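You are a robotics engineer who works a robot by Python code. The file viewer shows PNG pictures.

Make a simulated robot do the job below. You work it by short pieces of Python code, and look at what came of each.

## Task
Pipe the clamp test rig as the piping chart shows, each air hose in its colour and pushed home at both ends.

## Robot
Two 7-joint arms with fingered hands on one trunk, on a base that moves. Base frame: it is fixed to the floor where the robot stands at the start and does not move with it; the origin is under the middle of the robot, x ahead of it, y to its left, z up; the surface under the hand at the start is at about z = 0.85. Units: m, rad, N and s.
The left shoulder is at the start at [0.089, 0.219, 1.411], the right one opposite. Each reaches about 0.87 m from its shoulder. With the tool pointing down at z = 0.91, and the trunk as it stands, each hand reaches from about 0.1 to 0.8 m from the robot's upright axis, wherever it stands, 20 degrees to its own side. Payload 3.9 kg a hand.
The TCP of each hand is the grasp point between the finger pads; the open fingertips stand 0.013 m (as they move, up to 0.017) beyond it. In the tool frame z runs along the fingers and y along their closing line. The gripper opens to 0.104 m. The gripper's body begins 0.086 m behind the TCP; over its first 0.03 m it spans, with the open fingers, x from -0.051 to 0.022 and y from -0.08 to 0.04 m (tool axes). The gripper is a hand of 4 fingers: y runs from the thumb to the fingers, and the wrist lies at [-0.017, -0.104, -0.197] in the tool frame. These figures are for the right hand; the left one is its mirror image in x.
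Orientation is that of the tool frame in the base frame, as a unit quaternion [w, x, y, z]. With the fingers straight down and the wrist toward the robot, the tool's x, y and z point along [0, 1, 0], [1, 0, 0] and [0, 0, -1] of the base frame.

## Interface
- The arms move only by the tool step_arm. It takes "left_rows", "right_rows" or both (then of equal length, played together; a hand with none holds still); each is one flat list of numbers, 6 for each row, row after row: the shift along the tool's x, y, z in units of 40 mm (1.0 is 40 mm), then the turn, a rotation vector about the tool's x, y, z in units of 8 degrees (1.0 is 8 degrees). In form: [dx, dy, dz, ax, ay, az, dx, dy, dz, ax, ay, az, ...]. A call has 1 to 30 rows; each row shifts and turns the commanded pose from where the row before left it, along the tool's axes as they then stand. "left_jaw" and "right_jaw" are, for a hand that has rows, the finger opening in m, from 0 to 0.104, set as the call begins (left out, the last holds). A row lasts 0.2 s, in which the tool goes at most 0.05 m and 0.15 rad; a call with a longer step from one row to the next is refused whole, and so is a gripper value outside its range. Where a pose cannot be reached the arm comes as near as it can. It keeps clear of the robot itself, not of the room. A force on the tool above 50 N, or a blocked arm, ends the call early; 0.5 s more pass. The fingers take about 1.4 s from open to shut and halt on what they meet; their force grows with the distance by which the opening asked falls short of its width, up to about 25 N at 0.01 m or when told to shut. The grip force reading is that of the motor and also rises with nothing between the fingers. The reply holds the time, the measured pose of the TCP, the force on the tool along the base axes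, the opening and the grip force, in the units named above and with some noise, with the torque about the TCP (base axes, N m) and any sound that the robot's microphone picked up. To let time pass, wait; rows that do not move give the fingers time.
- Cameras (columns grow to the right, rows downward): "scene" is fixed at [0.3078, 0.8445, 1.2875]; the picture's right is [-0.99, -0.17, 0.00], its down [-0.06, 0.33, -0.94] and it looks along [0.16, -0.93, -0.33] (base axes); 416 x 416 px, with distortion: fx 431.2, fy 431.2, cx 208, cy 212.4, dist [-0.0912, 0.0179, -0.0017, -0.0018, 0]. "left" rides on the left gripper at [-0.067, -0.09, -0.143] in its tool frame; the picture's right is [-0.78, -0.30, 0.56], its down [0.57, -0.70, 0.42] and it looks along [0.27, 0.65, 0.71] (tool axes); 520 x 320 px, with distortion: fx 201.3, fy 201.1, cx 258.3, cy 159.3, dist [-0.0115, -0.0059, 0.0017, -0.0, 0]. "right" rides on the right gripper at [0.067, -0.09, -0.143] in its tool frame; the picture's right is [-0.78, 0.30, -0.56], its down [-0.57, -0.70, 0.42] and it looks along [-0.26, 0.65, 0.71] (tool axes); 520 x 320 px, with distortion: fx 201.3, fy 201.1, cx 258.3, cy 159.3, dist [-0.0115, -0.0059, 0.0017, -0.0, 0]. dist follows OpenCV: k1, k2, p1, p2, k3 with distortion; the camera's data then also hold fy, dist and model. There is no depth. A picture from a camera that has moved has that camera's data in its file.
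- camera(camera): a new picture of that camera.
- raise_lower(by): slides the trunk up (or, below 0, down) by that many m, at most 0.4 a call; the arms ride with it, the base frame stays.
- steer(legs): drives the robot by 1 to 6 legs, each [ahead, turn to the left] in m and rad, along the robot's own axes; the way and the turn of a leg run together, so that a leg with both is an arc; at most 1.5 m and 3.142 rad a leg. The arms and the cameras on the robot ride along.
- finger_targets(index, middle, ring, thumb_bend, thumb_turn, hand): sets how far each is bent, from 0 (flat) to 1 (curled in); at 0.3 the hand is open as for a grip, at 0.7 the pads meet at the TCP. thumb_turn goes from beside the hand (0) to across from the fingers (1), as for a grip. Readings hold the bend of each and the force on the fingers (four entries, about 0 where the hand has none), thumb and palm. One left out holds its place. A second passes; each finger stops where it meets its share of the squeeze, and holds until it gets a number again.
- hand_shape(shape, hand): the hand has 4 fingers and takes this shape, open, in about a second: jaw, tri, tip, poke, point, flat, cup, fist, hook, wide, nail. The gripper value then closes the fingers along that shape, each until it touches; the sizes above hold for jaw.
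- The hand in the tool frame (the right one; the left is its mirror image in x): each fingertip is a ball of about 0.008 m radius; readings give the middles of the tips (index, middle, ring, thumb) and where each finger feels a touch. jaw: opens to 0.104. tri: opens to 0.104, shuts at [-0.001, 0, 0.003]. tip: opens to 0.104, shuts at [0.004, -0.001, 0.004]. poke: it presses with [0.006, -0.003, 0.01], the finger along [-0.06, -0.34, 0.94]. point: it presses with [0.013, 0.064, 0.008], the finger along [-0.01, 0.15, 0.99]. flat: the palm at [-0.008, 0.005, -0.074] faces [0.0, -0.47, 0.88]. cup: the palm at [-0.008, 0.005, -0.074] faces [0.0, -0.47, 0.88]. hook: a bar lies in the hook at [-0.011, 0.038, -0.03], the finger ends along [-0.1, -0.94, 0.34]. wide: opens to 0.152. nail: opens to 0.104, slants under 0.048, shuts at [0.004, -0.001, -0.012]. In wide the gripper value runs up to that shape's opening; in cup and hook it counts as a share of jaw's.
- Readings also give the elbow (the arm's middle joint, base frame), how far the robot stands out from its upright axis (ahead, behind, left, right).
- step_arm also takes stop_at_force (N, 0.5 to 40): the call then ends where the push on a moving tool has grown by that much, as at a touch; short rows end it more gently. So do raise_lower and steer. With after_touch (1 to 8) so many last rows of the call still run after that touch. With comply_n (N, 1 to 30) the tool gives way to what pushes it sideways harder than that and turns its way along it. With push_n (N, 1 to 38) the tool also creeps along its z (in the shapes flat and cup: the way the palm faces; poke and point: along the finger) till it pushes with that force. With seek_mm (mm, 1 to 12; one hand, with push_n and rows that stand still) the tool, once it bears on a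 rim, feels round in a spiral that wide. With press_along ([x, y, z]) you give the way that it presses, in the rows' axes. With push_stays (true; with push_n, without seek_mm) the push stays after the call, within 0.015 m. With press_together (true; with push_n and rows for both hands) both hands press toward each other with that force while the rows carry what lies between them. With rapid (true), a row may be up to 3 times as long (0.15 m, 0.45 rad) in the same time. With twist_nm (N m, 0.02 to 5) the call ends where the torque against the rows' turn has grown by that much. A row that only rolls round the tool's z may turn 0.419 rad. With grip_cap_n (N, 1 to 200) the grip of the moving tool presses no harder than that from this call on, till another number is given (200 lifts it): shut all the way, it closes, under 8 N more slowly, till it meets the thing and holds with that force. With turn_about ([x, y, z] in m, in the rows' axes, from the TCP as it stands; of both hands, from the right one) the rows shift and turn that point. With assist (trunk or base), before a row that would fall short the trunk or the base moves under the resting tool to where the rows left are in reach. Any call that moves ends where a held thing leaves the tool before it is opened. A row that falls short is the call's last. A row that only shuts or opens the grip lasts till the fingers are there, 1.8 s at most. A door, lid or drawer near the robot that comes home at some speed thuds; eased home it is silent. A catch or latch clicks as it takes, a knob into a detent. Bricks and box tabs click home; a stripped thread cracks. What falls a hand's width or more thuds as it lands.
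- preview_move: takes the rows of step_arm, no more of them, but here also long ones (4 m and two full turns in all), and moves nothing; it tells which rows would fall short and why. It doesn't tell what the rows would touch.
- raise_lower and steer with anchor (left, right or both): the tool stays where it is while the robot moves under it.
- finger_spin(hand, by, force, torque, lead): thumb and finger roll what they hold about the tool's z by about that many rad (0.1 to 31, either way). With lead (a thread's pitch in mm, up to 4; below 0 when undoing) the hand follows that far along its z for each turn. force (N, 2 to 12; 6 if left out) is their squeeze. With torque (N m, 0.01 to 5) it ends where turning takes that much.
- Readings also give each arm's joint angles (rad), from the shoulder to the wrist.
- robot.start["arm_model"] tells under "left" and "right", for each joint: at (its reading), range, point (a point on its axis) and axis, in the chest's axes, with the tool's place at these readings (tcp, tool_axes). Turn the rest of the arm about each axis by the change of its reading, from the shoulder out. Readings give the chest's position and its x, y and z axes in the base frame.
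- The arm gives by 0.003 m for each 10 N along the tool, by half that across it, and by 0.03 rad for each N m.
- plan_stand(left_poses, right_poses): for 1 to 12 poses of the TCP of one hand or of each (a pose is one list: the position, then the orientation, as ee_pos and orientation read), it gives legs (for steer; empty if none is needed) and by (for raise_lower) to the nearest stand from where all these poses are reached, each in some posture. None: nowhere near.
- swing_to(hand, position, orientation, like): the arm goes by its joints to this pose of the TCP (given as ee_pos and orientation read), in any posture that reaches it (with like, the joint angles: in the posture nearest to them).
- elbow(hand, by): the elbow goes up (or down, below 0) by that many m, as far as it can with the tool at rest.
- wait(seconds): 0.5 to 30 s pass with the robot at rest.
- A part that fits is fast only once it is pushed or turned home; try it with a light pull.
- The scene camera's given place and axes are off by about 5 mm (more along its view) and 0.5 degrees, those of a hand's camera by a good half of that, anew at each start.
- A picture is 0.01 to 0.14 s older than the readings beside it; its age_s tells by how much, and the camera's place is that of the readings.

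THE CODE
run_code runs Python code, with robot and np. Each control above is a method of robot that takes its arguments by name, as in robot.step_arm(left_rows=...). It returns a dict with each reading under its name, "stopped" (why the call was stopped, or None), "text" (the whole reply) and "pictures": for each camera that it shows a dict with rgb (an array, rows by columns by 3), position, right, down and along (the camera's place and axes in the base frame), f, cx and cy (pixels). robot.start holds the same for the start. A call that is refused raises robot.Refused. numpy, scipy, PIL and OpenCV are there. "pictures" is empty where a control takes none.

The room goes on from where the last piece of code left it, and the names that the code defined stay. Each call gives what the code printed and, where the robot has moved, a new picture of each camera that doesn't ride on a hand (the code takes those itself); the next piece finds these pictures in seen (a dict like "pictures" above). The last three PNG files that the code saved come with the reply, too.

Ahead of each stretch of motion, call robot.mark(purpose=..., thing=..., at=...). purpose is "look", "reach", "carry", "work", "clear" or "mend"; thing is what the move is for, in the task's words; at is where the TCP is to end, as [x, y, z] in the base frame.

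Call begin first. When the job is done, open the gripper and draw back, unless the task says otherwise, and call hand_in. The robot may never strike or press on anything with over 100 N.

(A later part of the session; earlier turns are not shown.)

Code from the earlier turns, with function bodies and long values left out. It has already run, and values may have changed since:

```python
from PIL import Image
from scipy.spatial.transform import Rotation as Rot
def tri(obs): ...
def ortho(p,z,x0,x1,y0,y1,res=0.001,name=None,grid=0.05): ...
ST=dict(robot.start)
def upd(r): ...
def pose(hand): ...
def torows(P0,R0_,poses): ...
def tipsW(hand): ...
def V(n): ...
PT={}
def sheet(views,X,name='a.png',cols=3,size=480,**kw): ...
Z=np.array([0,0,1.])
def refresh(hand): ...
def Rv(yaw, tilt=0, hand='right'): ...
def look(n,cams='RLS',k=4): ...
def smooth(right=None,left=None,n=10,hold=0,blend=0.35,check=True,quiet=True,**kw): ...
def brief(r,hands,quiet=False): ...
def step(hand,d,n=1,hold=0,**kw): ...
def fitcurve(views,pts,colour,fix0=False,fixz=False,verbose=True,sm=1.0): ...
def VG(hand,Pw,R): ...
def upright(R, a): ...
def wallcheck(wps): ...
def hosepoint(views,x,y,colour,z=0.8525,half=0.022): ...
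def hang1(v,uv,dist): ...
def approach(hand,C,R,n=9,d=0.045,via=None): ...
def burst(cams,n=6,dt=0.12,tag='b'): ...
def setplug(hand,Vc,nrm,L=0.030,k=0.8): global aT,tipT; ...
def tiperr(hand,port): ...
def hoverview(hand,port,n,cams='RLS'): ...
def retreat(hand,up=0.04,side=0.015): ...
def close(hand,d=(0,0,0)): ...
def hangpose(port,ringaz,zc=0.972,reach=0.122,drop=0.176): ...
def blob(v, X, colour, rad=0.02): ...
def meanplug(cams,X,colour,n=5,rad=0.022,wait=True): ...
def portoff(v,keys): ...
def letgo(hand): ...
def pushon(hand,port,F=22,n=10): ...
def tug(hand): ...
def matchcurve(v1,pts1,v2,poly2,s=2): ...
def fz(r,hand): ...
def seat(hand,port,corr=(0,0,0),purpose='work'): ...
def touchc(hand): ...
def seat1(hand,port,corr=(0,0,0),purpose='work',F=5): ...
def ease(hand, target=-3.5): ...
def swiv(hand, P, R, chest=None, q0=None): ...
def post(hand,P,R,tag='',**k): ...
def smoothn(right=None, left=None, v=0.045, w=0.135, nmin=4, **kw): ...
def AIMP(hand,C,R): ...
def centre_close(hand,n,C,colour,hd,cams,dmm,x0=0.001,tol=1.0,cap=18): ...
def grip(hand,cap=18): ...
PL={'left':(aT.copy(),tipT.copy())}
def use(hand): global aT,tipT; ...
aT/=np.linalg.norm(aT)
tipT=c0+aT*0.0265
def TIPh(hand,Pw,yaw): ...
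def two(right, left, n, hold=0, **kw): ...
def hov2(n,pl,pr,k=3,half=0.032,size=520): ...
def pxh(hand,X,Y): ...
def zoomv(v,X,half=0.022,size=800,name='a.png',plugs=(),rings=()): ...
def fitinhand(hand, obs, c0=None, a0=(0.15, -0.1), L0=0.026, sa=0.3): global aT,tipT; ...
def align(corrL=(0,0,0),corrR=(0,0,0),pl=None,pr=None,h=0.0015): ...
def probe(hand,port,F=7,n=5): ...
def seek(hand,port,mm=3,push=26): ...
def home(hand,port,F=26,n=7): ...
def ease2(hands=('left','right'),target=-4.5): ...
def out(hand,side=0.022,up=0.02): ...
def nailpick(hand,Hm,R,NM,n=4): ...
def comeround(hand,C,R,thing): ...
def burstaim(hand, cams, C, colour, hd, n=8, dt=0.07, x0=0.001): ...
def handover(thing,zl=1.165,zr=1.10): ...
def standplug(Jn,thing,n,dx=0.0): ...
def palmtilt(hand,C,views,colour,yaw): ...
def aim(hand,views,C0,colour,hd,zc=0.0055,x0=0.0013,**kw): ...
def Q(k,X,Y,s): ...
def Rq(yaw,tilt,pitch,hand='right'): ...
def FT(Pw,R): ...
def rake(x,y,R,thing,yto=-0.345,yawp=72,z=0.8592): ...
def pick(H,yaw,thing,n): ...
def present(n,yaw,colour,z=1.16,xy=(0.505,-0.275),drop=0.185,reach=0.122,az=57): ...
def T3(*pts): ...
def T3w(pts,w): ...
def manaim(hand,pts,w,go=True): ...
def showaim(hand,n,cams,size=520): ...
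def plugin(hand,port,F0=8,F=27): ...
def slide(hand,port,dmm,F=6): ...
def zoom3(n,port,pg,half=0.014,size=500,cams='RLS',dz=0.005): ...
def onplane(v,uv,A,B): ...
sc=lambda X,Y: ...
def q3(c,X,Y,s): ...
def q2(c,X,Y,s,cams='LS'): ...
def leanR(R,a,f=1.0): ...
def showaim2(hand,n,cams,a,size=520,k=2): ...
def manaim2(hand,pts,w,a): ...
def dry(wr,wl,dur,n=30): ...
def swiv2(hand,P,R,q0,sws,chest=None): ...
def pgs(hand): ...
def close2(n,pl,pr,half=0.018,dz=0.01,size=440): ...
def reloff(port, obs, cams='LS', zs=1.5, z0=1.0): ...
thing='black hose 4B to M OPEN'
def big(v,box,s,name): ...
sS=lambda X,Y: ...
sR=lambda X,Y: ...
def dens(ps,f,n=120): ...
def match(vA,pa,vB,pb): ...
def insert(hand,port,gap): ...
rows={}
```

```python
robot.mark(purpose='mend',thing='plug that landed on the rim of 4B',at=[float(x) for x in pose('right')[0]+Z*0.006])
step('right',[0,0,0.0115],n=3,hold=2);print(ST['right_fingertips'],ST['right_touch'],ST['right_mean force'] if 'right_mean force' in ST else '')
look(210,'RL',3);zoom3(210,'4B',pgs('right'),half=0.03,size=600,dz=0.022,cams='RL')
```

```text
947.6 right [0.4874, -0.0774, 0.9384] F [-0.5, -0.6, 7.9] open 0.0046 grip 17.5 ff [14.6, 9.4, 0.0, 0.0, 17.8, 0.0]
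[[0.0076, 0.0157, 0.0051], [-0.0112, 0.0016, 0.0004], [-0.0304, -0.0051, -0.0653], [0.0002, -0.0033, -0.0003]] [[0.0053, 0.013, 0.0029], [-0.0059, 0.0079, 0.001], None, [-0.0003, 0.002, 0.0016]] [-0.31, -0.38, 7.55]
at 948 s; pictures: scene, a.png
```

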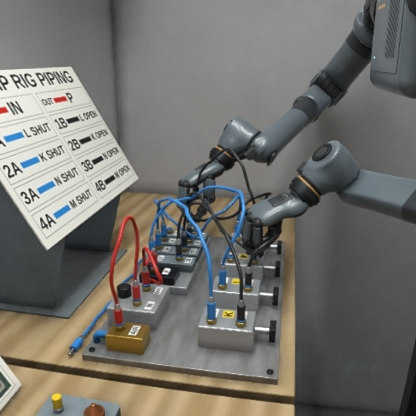

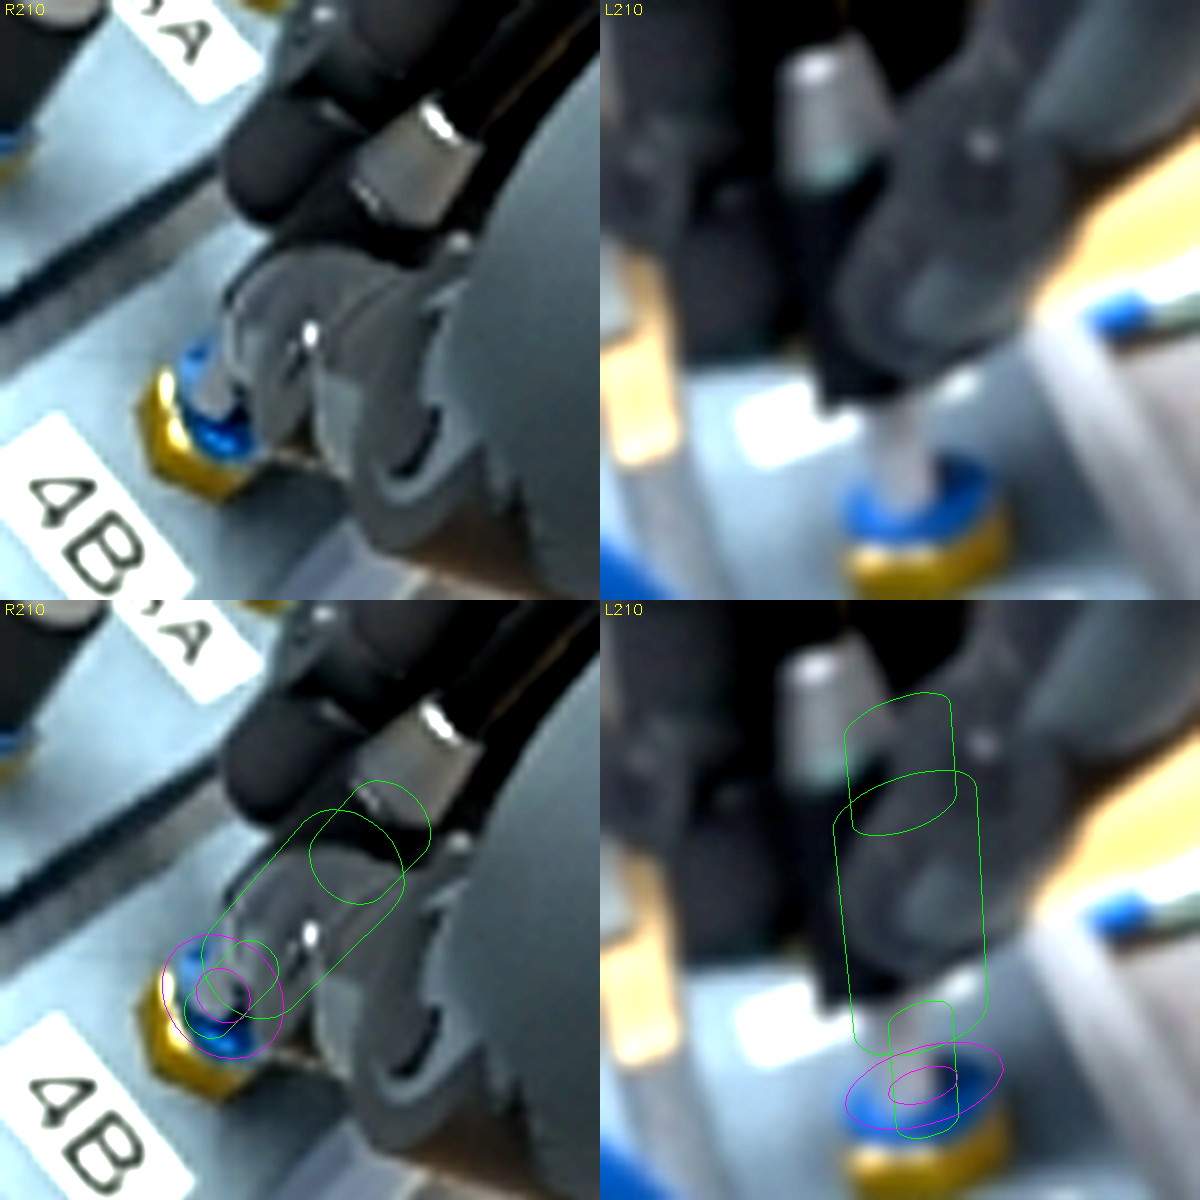

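```python
def tp(*obs,cams='RL'):
    o=[]
    for c,X,Y in obs: v,uv,_=q2(c,X,Y,0,cams);o.append((V(v),uv))
    C,e=tri(o);print(C,e);return C
J=tp(('R',455,122),('L',821,55));T=tp(('R',214,398),('L',906,497));Hh=tp(('R',232,402),('L',922,492))
aw=(T-J)/np.linalg.norm(T-J);P,R=refresh('right');print('axis',aw,np.linalg.norm(T-J),'tool',R.T@aw,'tip-hole',(T-Hh)*1000,'tip tool',R.T@(T-P)*1000,'hole-PT',(Hh-PT['4B'])*1000)
```

```text
[ 0.5051 -0.0722  0.9553] [array([-0.1, -0.4]), array([0.4, 0. ])]
[ 0.492  -0.0743  0.9102] [array([-0.2, -0.6]), array([0.6, 0. ])]
[ 0.4945 -0.0761  0.9086] [array([-0.1, -0.4]), array([0.4, 0. ])]
axis [-0.2774 -0.0441 -0.9597] 0.04706203416382396 tool [-0.089  -0.3646  0.9269] tip-hole [-2.4479  1.7744  1.5909] tip tool [-3.7734  1.8054 28.4991] hole-PT [ 2.16   -0.6313 -2.4589]
at 948 s; pictures: none, as the robot has not moved
```

```python
PL['right']=(R.T@aw,R.T@(T+[-0.0007,0.0001,0.0008]-P));use('right')
R2=upright(R,aT);T0=P+R@tipT;ps=[]
for f,h in((0,0.0055),(0.3,0.0075),(0.65,0.008),(1,0.008),(1,0.008)):
    Rm=Rot.from_rotvec(f*Rot.from_matrix(R2@R.T).as_rotvec()).as_matrix()@R;Tm=T0+(PT['4B']-T0)*f*[1,1,0]+Z*h;ps.append((Tm-Rm@tipT,Rm))
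rows=torows(P,R,ps);t=robot.preview_move(right_rows=rows)['text'];print(t[:200])
if t.startswith('every'):
    r=upd(robot.step_arm(right_rows=rows));brief(r,('right',));print((tiperr('right','4B')*1000).round(1),ST['right_fingertips'])
    look(211,'RL',3);zoom3(211,'4B',pgs('right'),half=0.03,size=600,dz=0.022,cams='RL')
```

```text
every row is in reach
right fingertips at the last pose, as now bent (base frame): [[0.495, -0.065, 0.94], [0.49, -0.089, 0.937], [0.475, -0.124, 0.994], [0.481, -0.081, 0.937]]
  949.8 right [0.4822, -0.0803, 0.9381] F [0.6, -0.8, -0.2] open 0.0036 grip 17.8 ff [13.8, 10.4, 0.0, 0.1, 13.6, 0.1]
[ 0.4 -0.1  0.7] [[0.0075, 0.0153, 0.0046], [-0.0112, 0.0016, 0.0004], [-0.0304, -0.0051, -0.0653], [0.0, -0.0037, 0.0]]
at 950 s; pictures: scene, a.png
```

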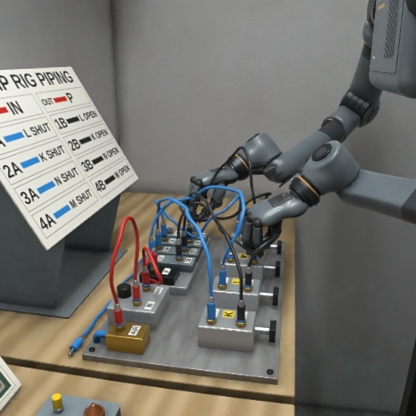

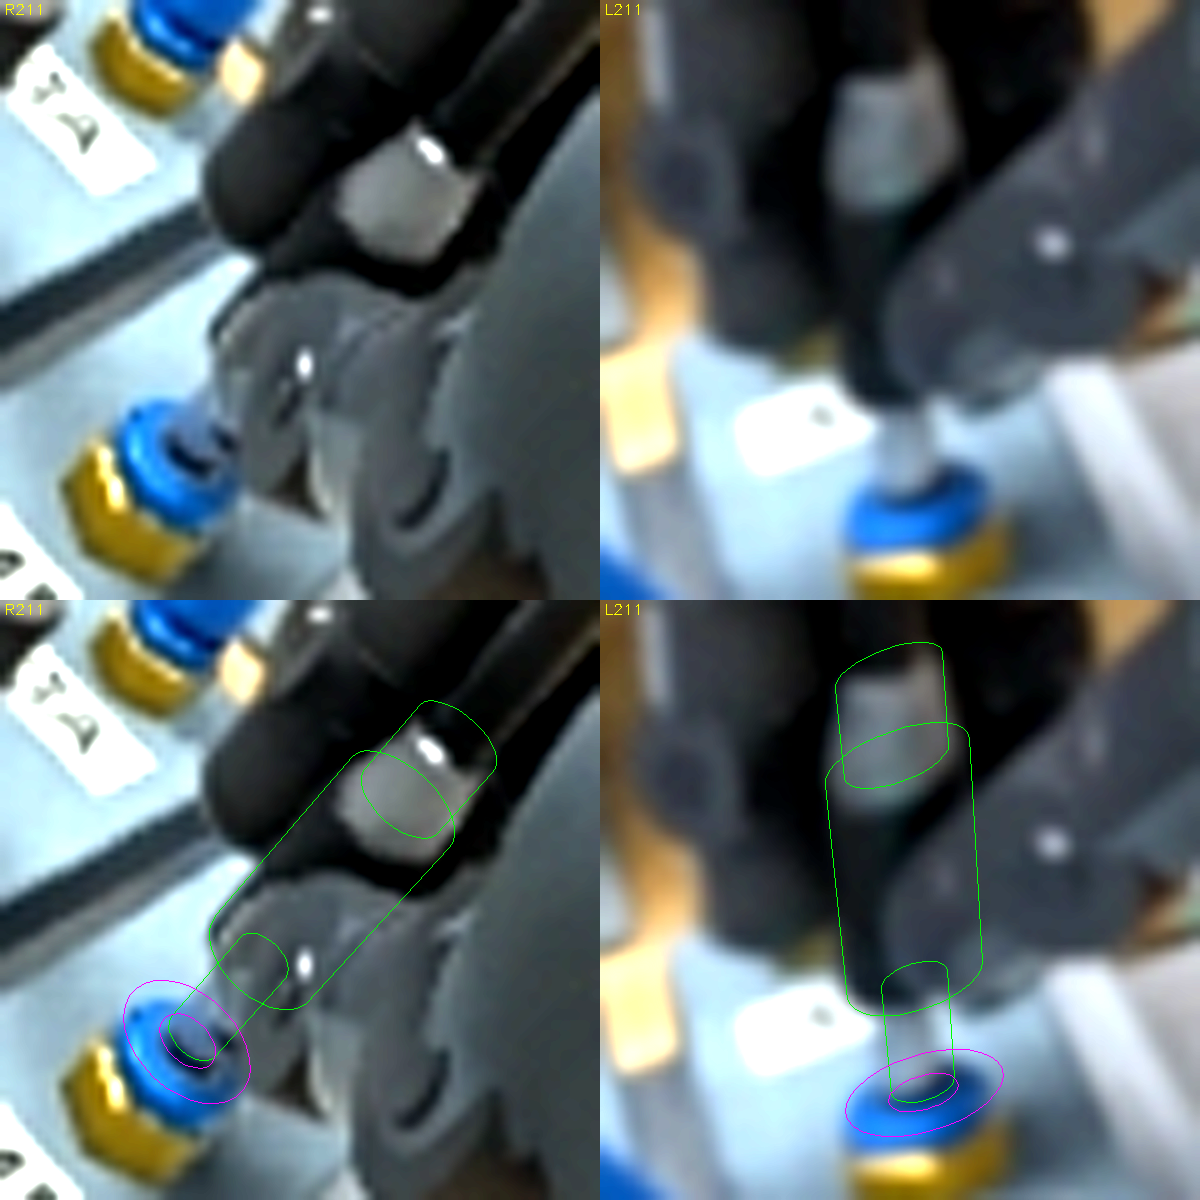

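```python
dr=reloff('4B',{'R':((198,438),(187,452)),'L':((908,483),(917,497))},cams='RL',z0=1.5)
step('right',[-dr[0]*0.001,-dr[1]*0.001,0],n=1,hold=1);use('right');z0=tiperr('right','4B')[2]*1000
dz=probe('right','4B',F=6);print(z0,dz,ST['right_fingertips'])
look(212,'RL',3);zoom3(212,'4B',pgs('right'),half=0.026,size=500,dz=0.018,cams='RL')
```

```text
tip-hole mm [1.5 0.4 1.1] [-0.1 -0.2  0.2 -0.  -0.2]
  950.2 right [0.4821, -0.0814, 0.94] F [0.0, -0.4, -1.2] open 0.0036 grip 18.3 ff [13.9, 10.4, 0.0, 0.1, 13.6, 0.0]
  951.4 right [0.4814, -0.0795, 0.933] F [0.4, -1.0, 4.0] open 0.0036 grip 18.1 ff [14.0, 11.0, 0.1, 0.1, 14.1, 0.0]
  dt 1.2 tip-port mm [-1.2 -1.  -4.5]
   mean F [0.09, -0.85, 2.09] touch centre [0.1 8.3 3.1]
2.167982459791773 -4.489412662999959 [[0.0075, 0.0153, 0.0046], [-0.0109, 0.0019, 0.0004], [-0.0304, -0.0051, -0.0653], [0.0, -0.0037, 0.0]]
at 951 s; pictures: scene, a.png
```

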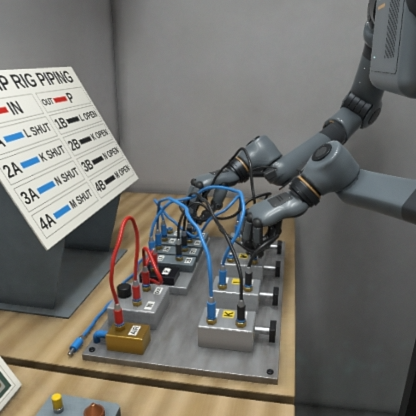

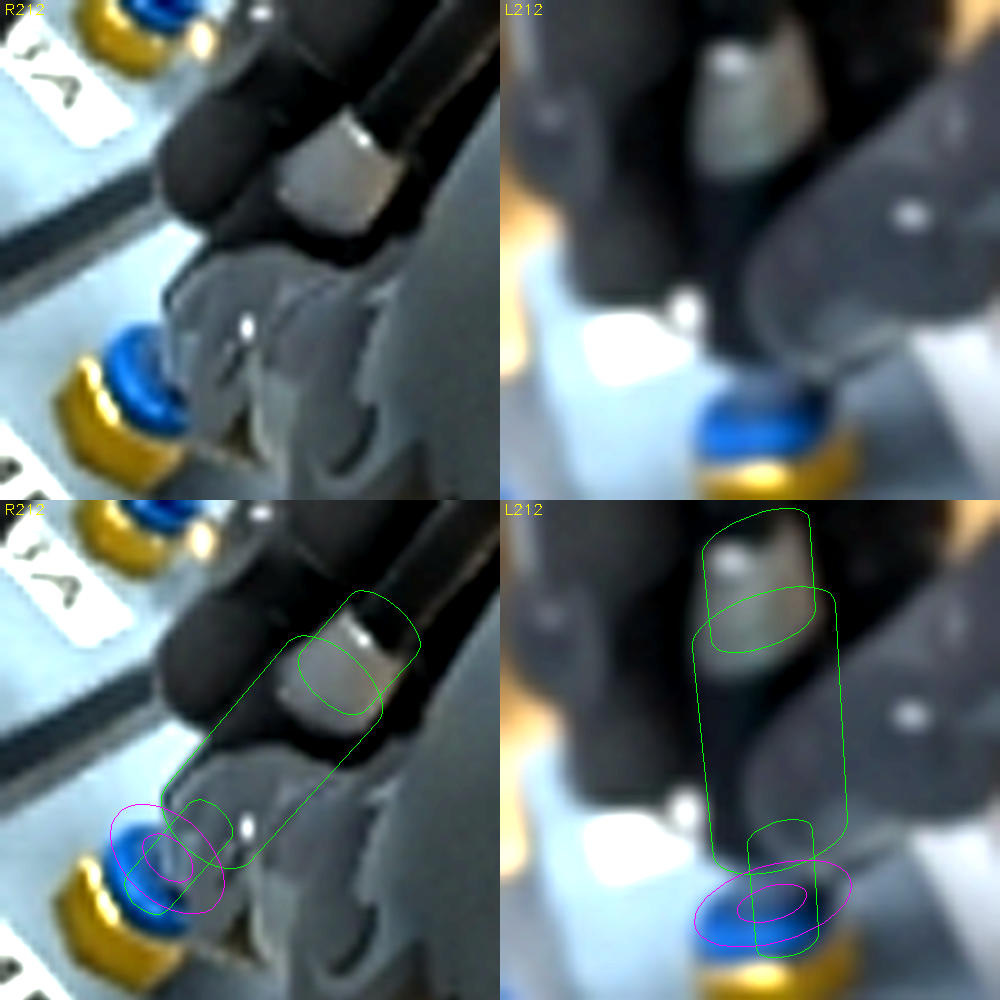

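```python
robot.mark(purpose='work',thing='plug pushed home in 4B',at=[float(x) for x in pose('right')[0]-Z*0.008])
okr=home('right','4B',F=27,n=9);print(okr,ST['right_fingertips'])
look(213,'RL',3);zoom3(213,'4B',pgs('right'),half=0.026,size=500,dz=0.018,cams='RL')
```

```text
>> ['heard: snap']
  953.4 right [0.4828, -0.0804, 0.9193] F [-2.8, -5.4, 24.3] open 0.0046 grip 17.9 ff [14.8, 14.7, 0.0, 0.1, 20.4, 0.0]
  tip-port mm [  0.9   0.9 -17.1]
True [[0.0082, 0.0153, 0.0051], [-0.0108, 0.0011, 0.0], [-0.0304, -0.0051, -0.0653], [0.0012, -0.0022, -0.0011]]
at 953 s; pictures: scene, a.png
```

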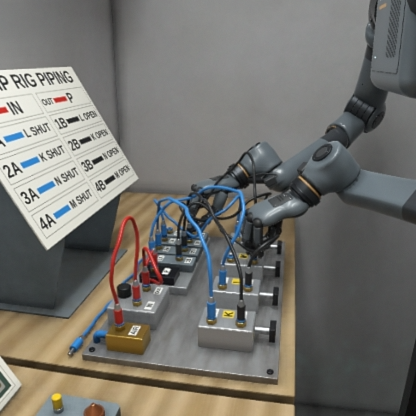

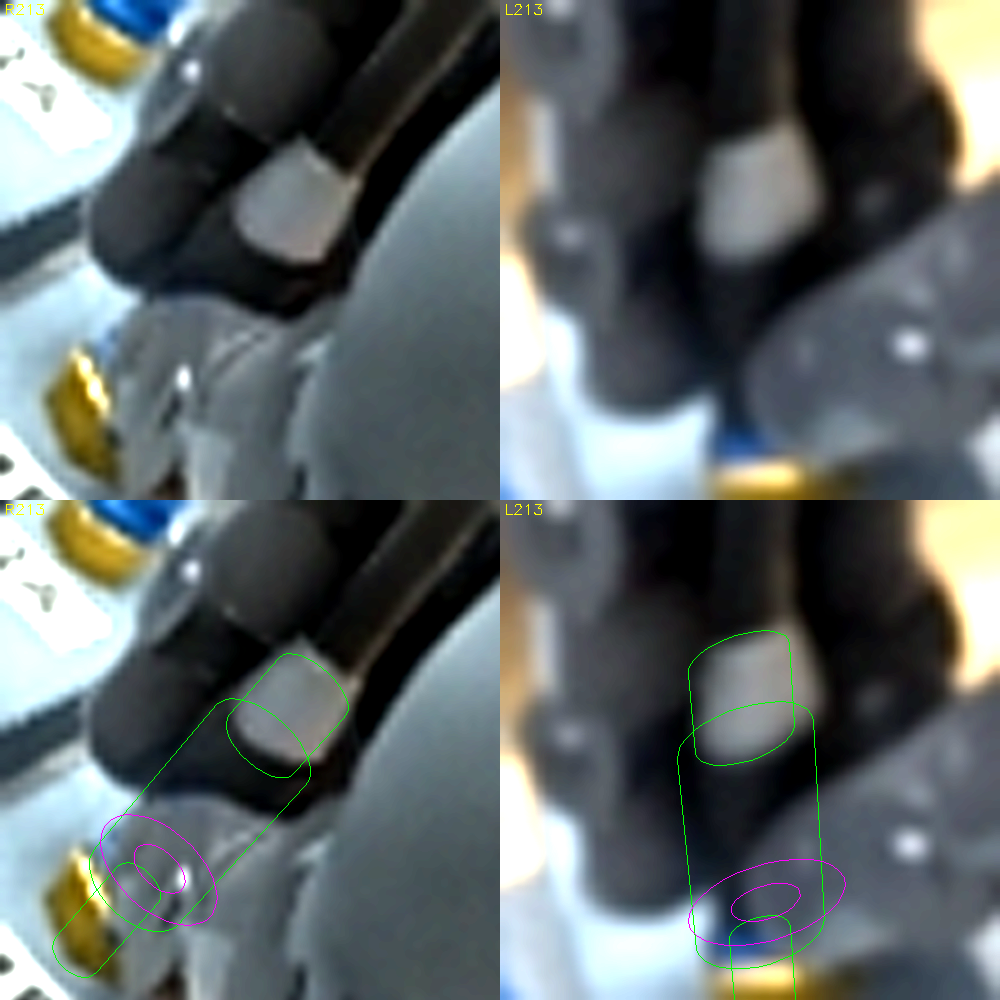

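```python
ok=ease2();print(ok)
if ok:
    robot.mark(purpose='clear',thing=thing,at=[0.50,-0.11,1.0])
    r=upd(robot.step_arm(left_rows=[0]*6,left_jaw=0.028,right_rows=[0]*6,right_jaw=0.032));brief(r,('right','left'))
look(214,'RLS',2);big('S214',(130,120,320,335),5,'a.png');Image.fromarray(np.vstack([V('R214')['rgb'],V('L214')['rgb']])).resize((1040,1280),Image.BICUBIC).save('b.png')
```

```text
left up 9.8 F 3.9 z 0.9275
   right up 11.5 F 7.8 z 0.9207
   left up 5.5 F -5.5 z 0.9281
   right up 8.5 F -6.5 z 0.9213
True
  958.4 right [0.481, -0.0808, 0.9217] F [0.5, -0.8, -0.1] open 0.032 grip 0.1 ff [0.0, 0.1, 0.1, 0.0, 0.0, 0.0]
  958.4 left [0.3381, 0.0555, 0.9295] F [-1.5, -0.4, 0.1] open 0.0288 grip 0.0 ff [0.0, 0.0, 0.1, 0.0, 0.0, 0.1]
at 958 s; pictures: scene, a.png, b.png
```

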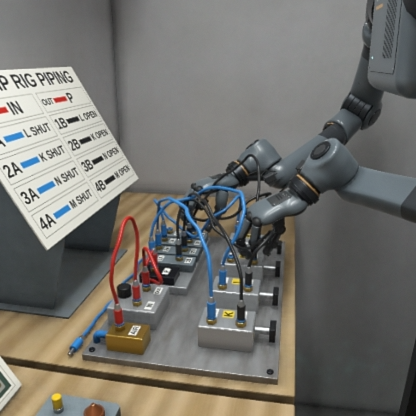

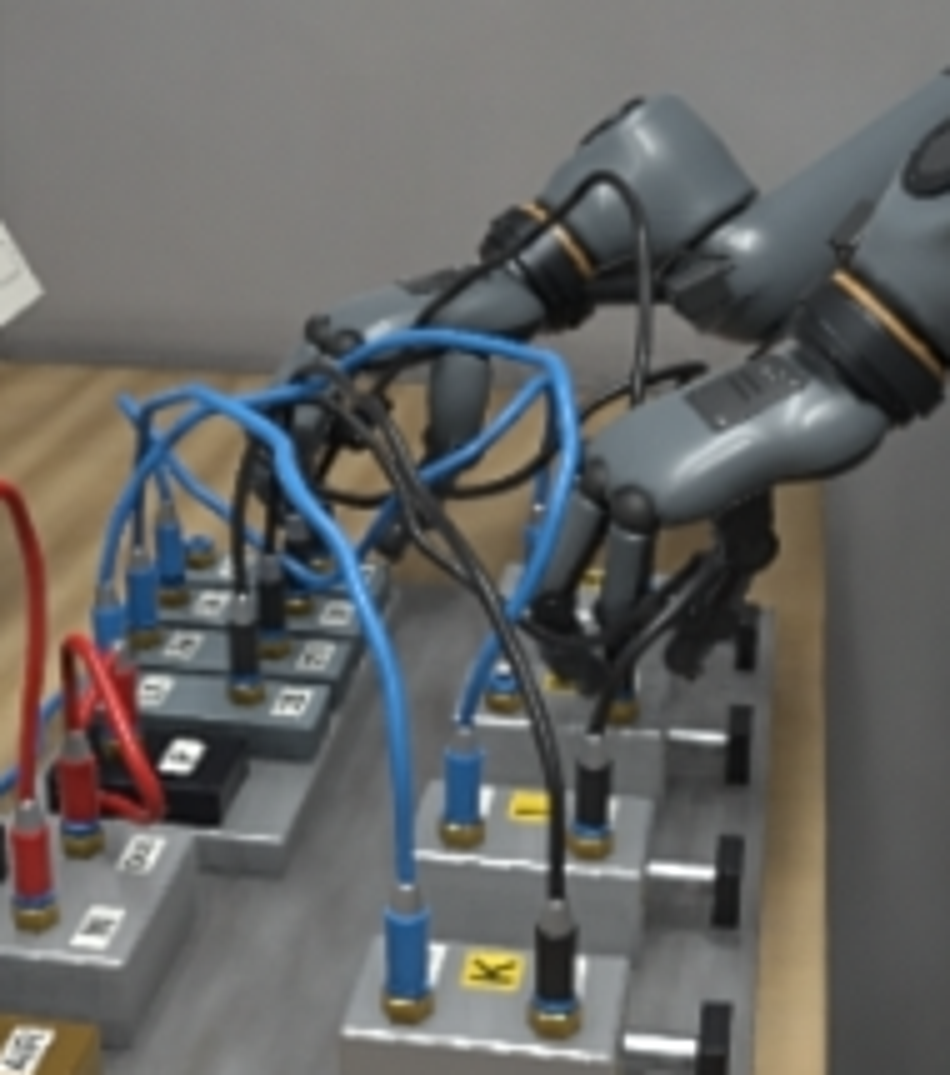

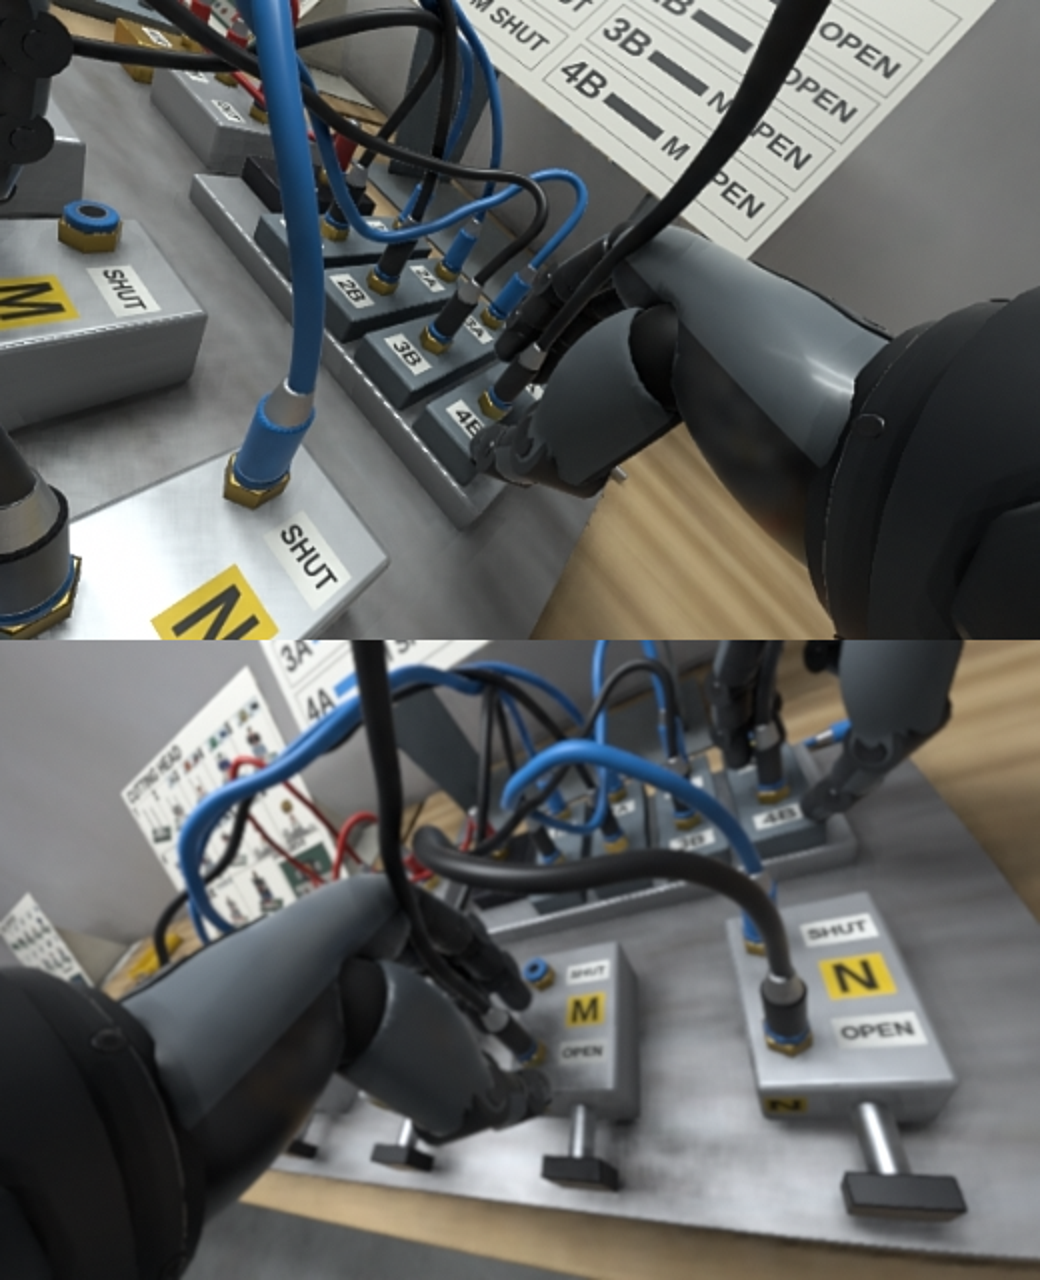

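```python
A=ortho(V('R200'),0.8528,0.55,0.68,-0.20,-0.02,res=0.00025,grid=0.02);B=ortho(V('R200'),0.8625,0.55,0.68,-0.20,-0.02,res=0.00025,grid=0.02)
Cc=ortho(V('L203'),0.8528,0.55,0.68,-0.20,-0.02,res=0.00025,grid=0.02);D=ortho(V('L203'),0.8625,0.55,0.68,-0.20,-0.02,res=0.00025,grid=0.02)
Image.fromarray(np.vstack([np.hstack([A,B]),np.hstack([Cc,D])])).save('a.png')
X,s=fitcurve(['R200'],[[0.597,-0.122,0.8528],[0.598,-0.10,0.8528],[0.599,-0.08,0.8528],[0.60,-0.06,0.8528]],'blue',fixz=True)
```

```text
[[ 0.6001 -0.1221  0.8528]
 [ 0.6006 -0.1001  0.8528]
 [ 0.5994 -0.08    0.8528]
 [ 0.5979 -0.0599  0.8528]] length 0.062
at 958 s; pictures: a.png
```

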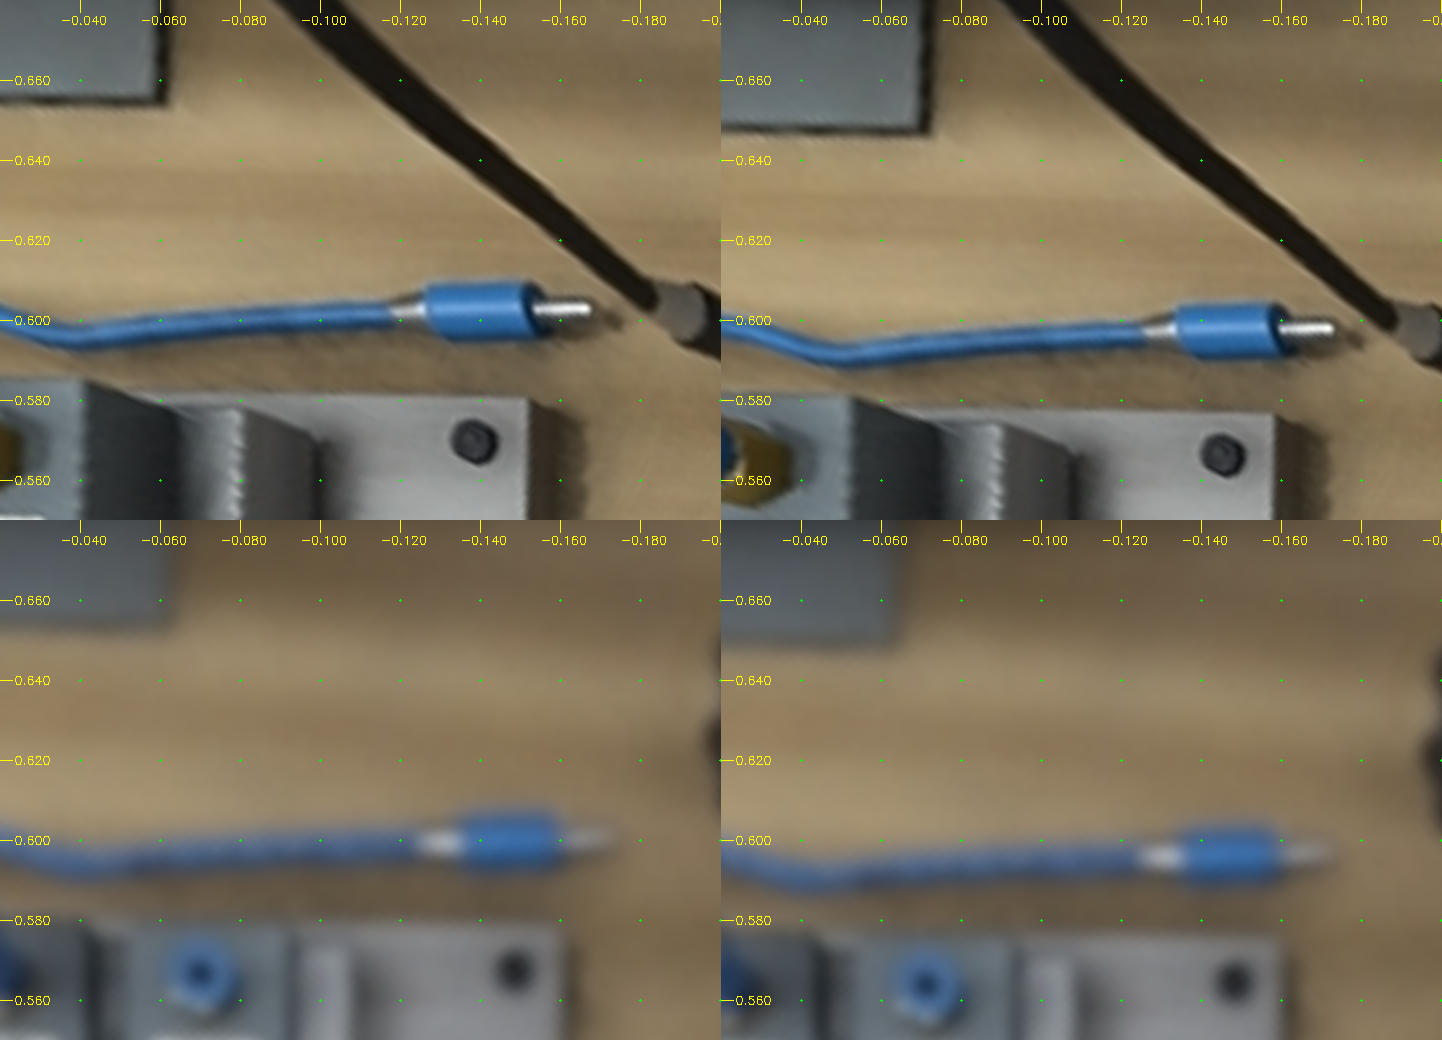

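```python
thing='blue hose 4A to M SHUT'
FK=np.array([0.0,0.052,0.004])
def FKp(Pw,R): return np.array(Pw,float)-R@FK,R
Rf=Rq(70,0,5)
P,R=refresh('right');Pl,Rl=refresh('left')
wr=[(P+[0.003,-0.009,0.032],R),VG('right',[0.51,-0.135,0.985],Rq(35,-4,-6)),VG('right',[0.555,-0.17,0.975],Rq(55,-2,0)),FKp([0.595,-0.118,0.93],Rq(68,0,4)),FKp([0.5995,-0.108,0.895],Rf)]
wl=[(Pl+[-0.012,0.017,0.022],Rl),VG('left',[0.326,0.08,1.03],Rv(28,-6,'left')),VG('left',[0.375,0.066,1.135],Rv(25,-5,'left')),VG('left',[0.45,0.055,1.185],Rv(0,-5,'left')),VG('left',[0.49,0.055,1.185],Rv(-18,-5,'left'))]
dur=[0.7,1.0,1.1,1.0,0.8];wallcheck(wr);print(dry(wr,wl,dur,24))
```

```text
worst elbow y -0.464 wrist y -0.266 reach 0.41 0.576
['   right max step 0.016 0.091', '   worst elbow -0.465', '   left max step 0.026 0.121', 'every row is in reach']
at 958 s; pictures: scene
```

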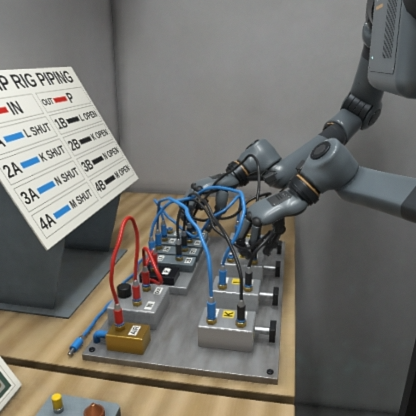

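```python
wr[0]=(P+[0.006,-0.008,0.032],R@Rot.from_rotvec([np.radians(3),0,0]).as_matrix());wr[1]=VG('right',[0.532,-0.125,0.975],Rq(38,-4,-2));wr[2]=VG('right',[0.57,-0.155,0.965],Rq(56,-2,2))
print(ST['right_elbow']);assert wallcheck(wr)>-0.462
robot.mark(purpose='reach',thing=thing,at=[float(x) for x in wr[-1][0]])
r=two(wr,wl,24,hold=2,dur=dur,right_jaw=0.09,left_jaw=0.032);print(tipsW('right'),ST['right_fingertips'],ST['right_joint angles'])
look(215,'RLS',2);big('S215',(130,120,320,335),5,'a.png');Image.fromarray(np.vstack([V('R215')['rgb'],V('L215')['rgb']])).resize((1040,1280),Image.BICUBIC).save('b.png')
ortho(V('R215'),0.855,0.55,0.68,-0.20,-0.02,res=0.00025,grid=0.02,name='c.png');
```

```text
[0.0863, -0.3915, 1.1621]
  worst elbow y -0.452 wrist y -0.254 reach 0.416 0.576
   right max step 0.016 0.098
   worst elbow -0.453
   left max step 0.026 0.121
   plug distance [0.2  0.22 0.25 0.3  0.33 0.34 0.36 0.36]
  964.4 right [0.5826, -0.1542, 0.9078] F [0.7, 0.3, -0.2] open 0.0913 grip 0.0 ff [0.1, 0.0, 0.0, 0.1, 0.0, 0.0]
  964.4 left [0.4893, 0.0556, 1.1909] F [0.3, 1.1, 0.5] open 0.0324 grip 0.1 ff [0.0, 0.0, 0.0, 0.1, 0.1, 0.1]
   err right [0.1 0.5 5.2]
   err left [0.1 1.3 4.7]
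[[ 0.5883 -0.1019  0.9   ]
 [ 0.6103 -0.1109  0.9005]
 [ 0.6089 -0.1684  0.9637]
 [ 0.5639 -0.2066  0.9104]] [[0.0127, 0.0534, 0.0039], [-0.0111, 0.0525, 0.0037], [-0.03, -0.0074, -0.0543], [-0.0004, -0.0538, 0.0031]] [1.005, 0.84, -1.501, 1.368, 1.766, -0.56, -0.733]
at 964 s; pictures: scene, a.png, b.png, c.png
```

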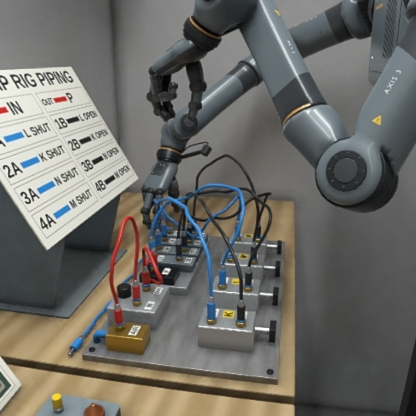

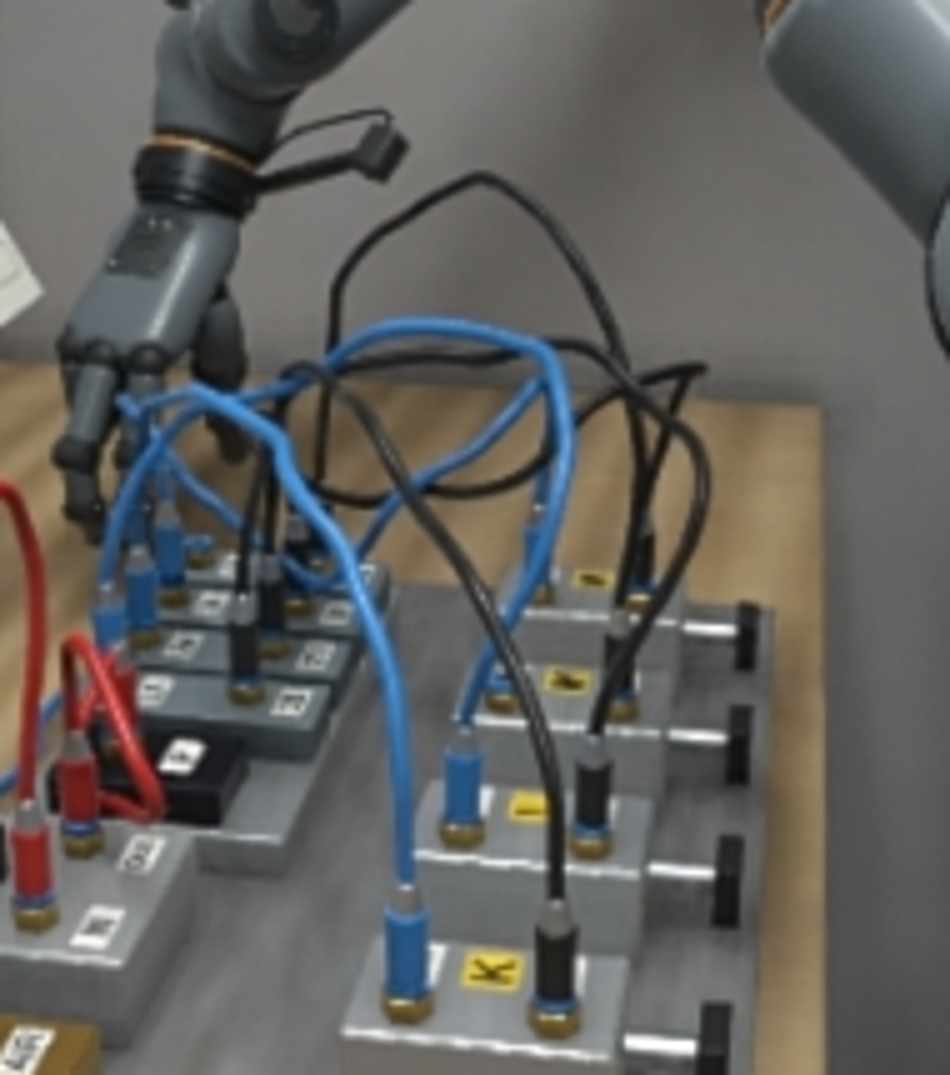

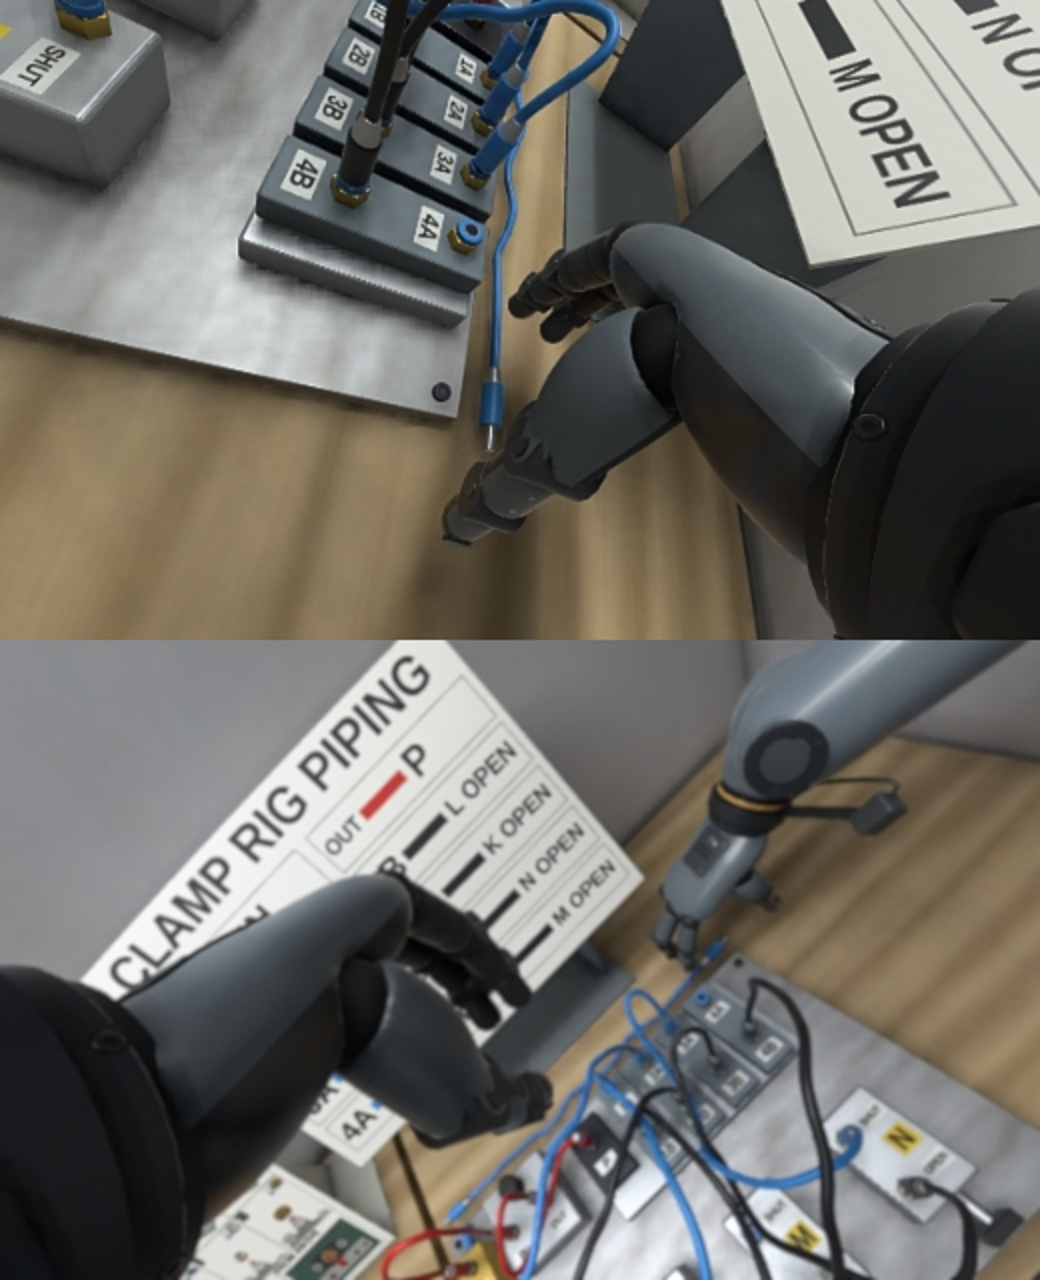

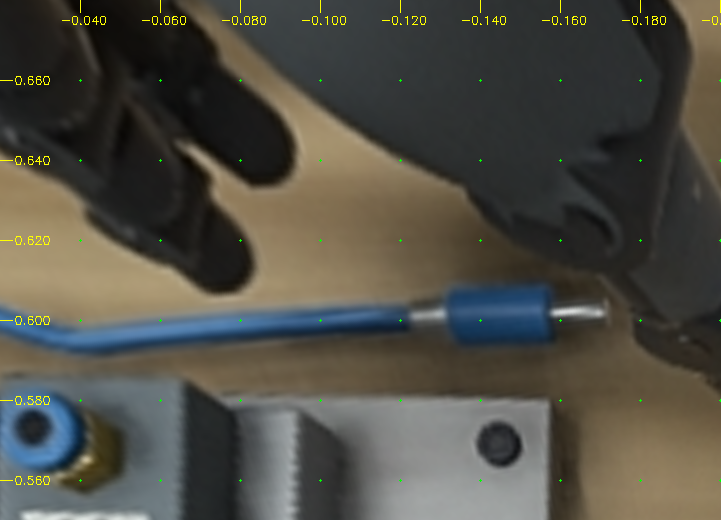

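```python
P,R=refresh('right');FK=R.T@(tipsW('right')[:2].mean(0)-P);print(FK)
wd=[FKp([0.6,-0.185,0.8592],Rq(66,0,5)),FKp([0.603,-0.29,0.8592],Rq(42,0,6)),FKp([0.605,-0.395,0.8592],Rq(15,0,7))]
robot.mark(purpose='work',thing=thing+' drawn out from behind the rig',at=[float(x) for x in wd[-1][0]])
smooth(right=[FKp([0.6,-0.108,0.8596],Rf)],n=6,hold=1,quiet=False);print(tipsW('right')[:2]);wallcheck(wd)
look(216,'RL',2);sheet(['R216','L216'],np.array([0.6,-0.12,0.857]),size=600,half=0.045,gain=1.4)
```

```text
[0.0008 0.053  0.0038]
  965.8 right [0.5851, -0.1562, 0.8675] F [-0.3, -0.1, 1.1] open 0.0913 grip 0.1 ff [0.0, 0.0, 0.1, 0.0, 0.0, 0.0]
[[ 0.5902 -0.1025  0.8594]
 [ 0.6122 -0.1115  0.8598]]
  worst elbow y -0.453 wrist y -0.446 reach 0.57 0.596
at 966 s; pictures: scene, a.png
```

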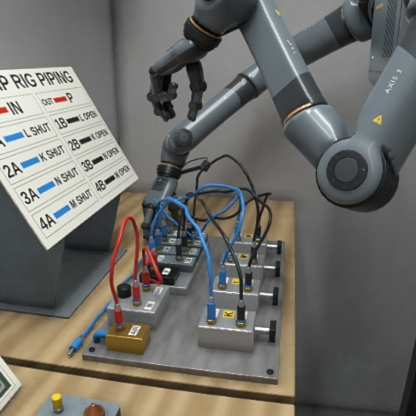

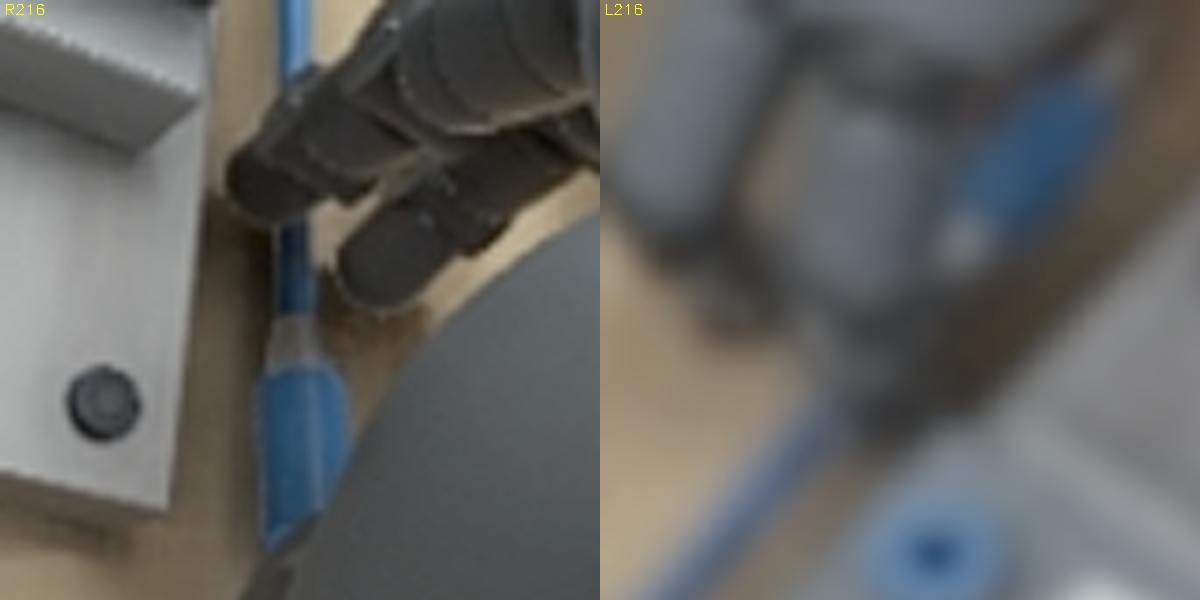

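```python
r=smoothn(right=wd,v=0.028,w=0.1,hold=1,quiet=False);print(tipsW('right')[:2],ST['stands out'])
look(217,'RL',2);A=ortho(V('R217'),0.854,0.48,0.70,-0.48,-0.10,res=0.0005);B=ortho(V('L217'),0.854,0.48,0.70,-0.48,-0.10,res=0.0005);Image.fromarray(np.vstack([A,B])).save('a.png')
Image.fromarray(np.vstack([V('R217')['rgb'],V('L217')['rgb']])).resize((1040,1280),Image.BICUBIC).save('b.png')
```

```text
rows 23
  ELBOW near wall 0.529
  970.8 right [0.5559, -0.4078, 0.8686] F [0.3, 0.5, 0.9] open 0.0915 grip 0.0 ff [0.6, 1.1, 0.0, 0.0, 0.0, 0.0]
[[ 0.602  -0.3816  0.8585]
 [ 0.6078 -0.4042  0.8575]] [0.638, 0.235, 0.339, 0.529]
at 971 s; pictures: scene, a.png, b.png
```

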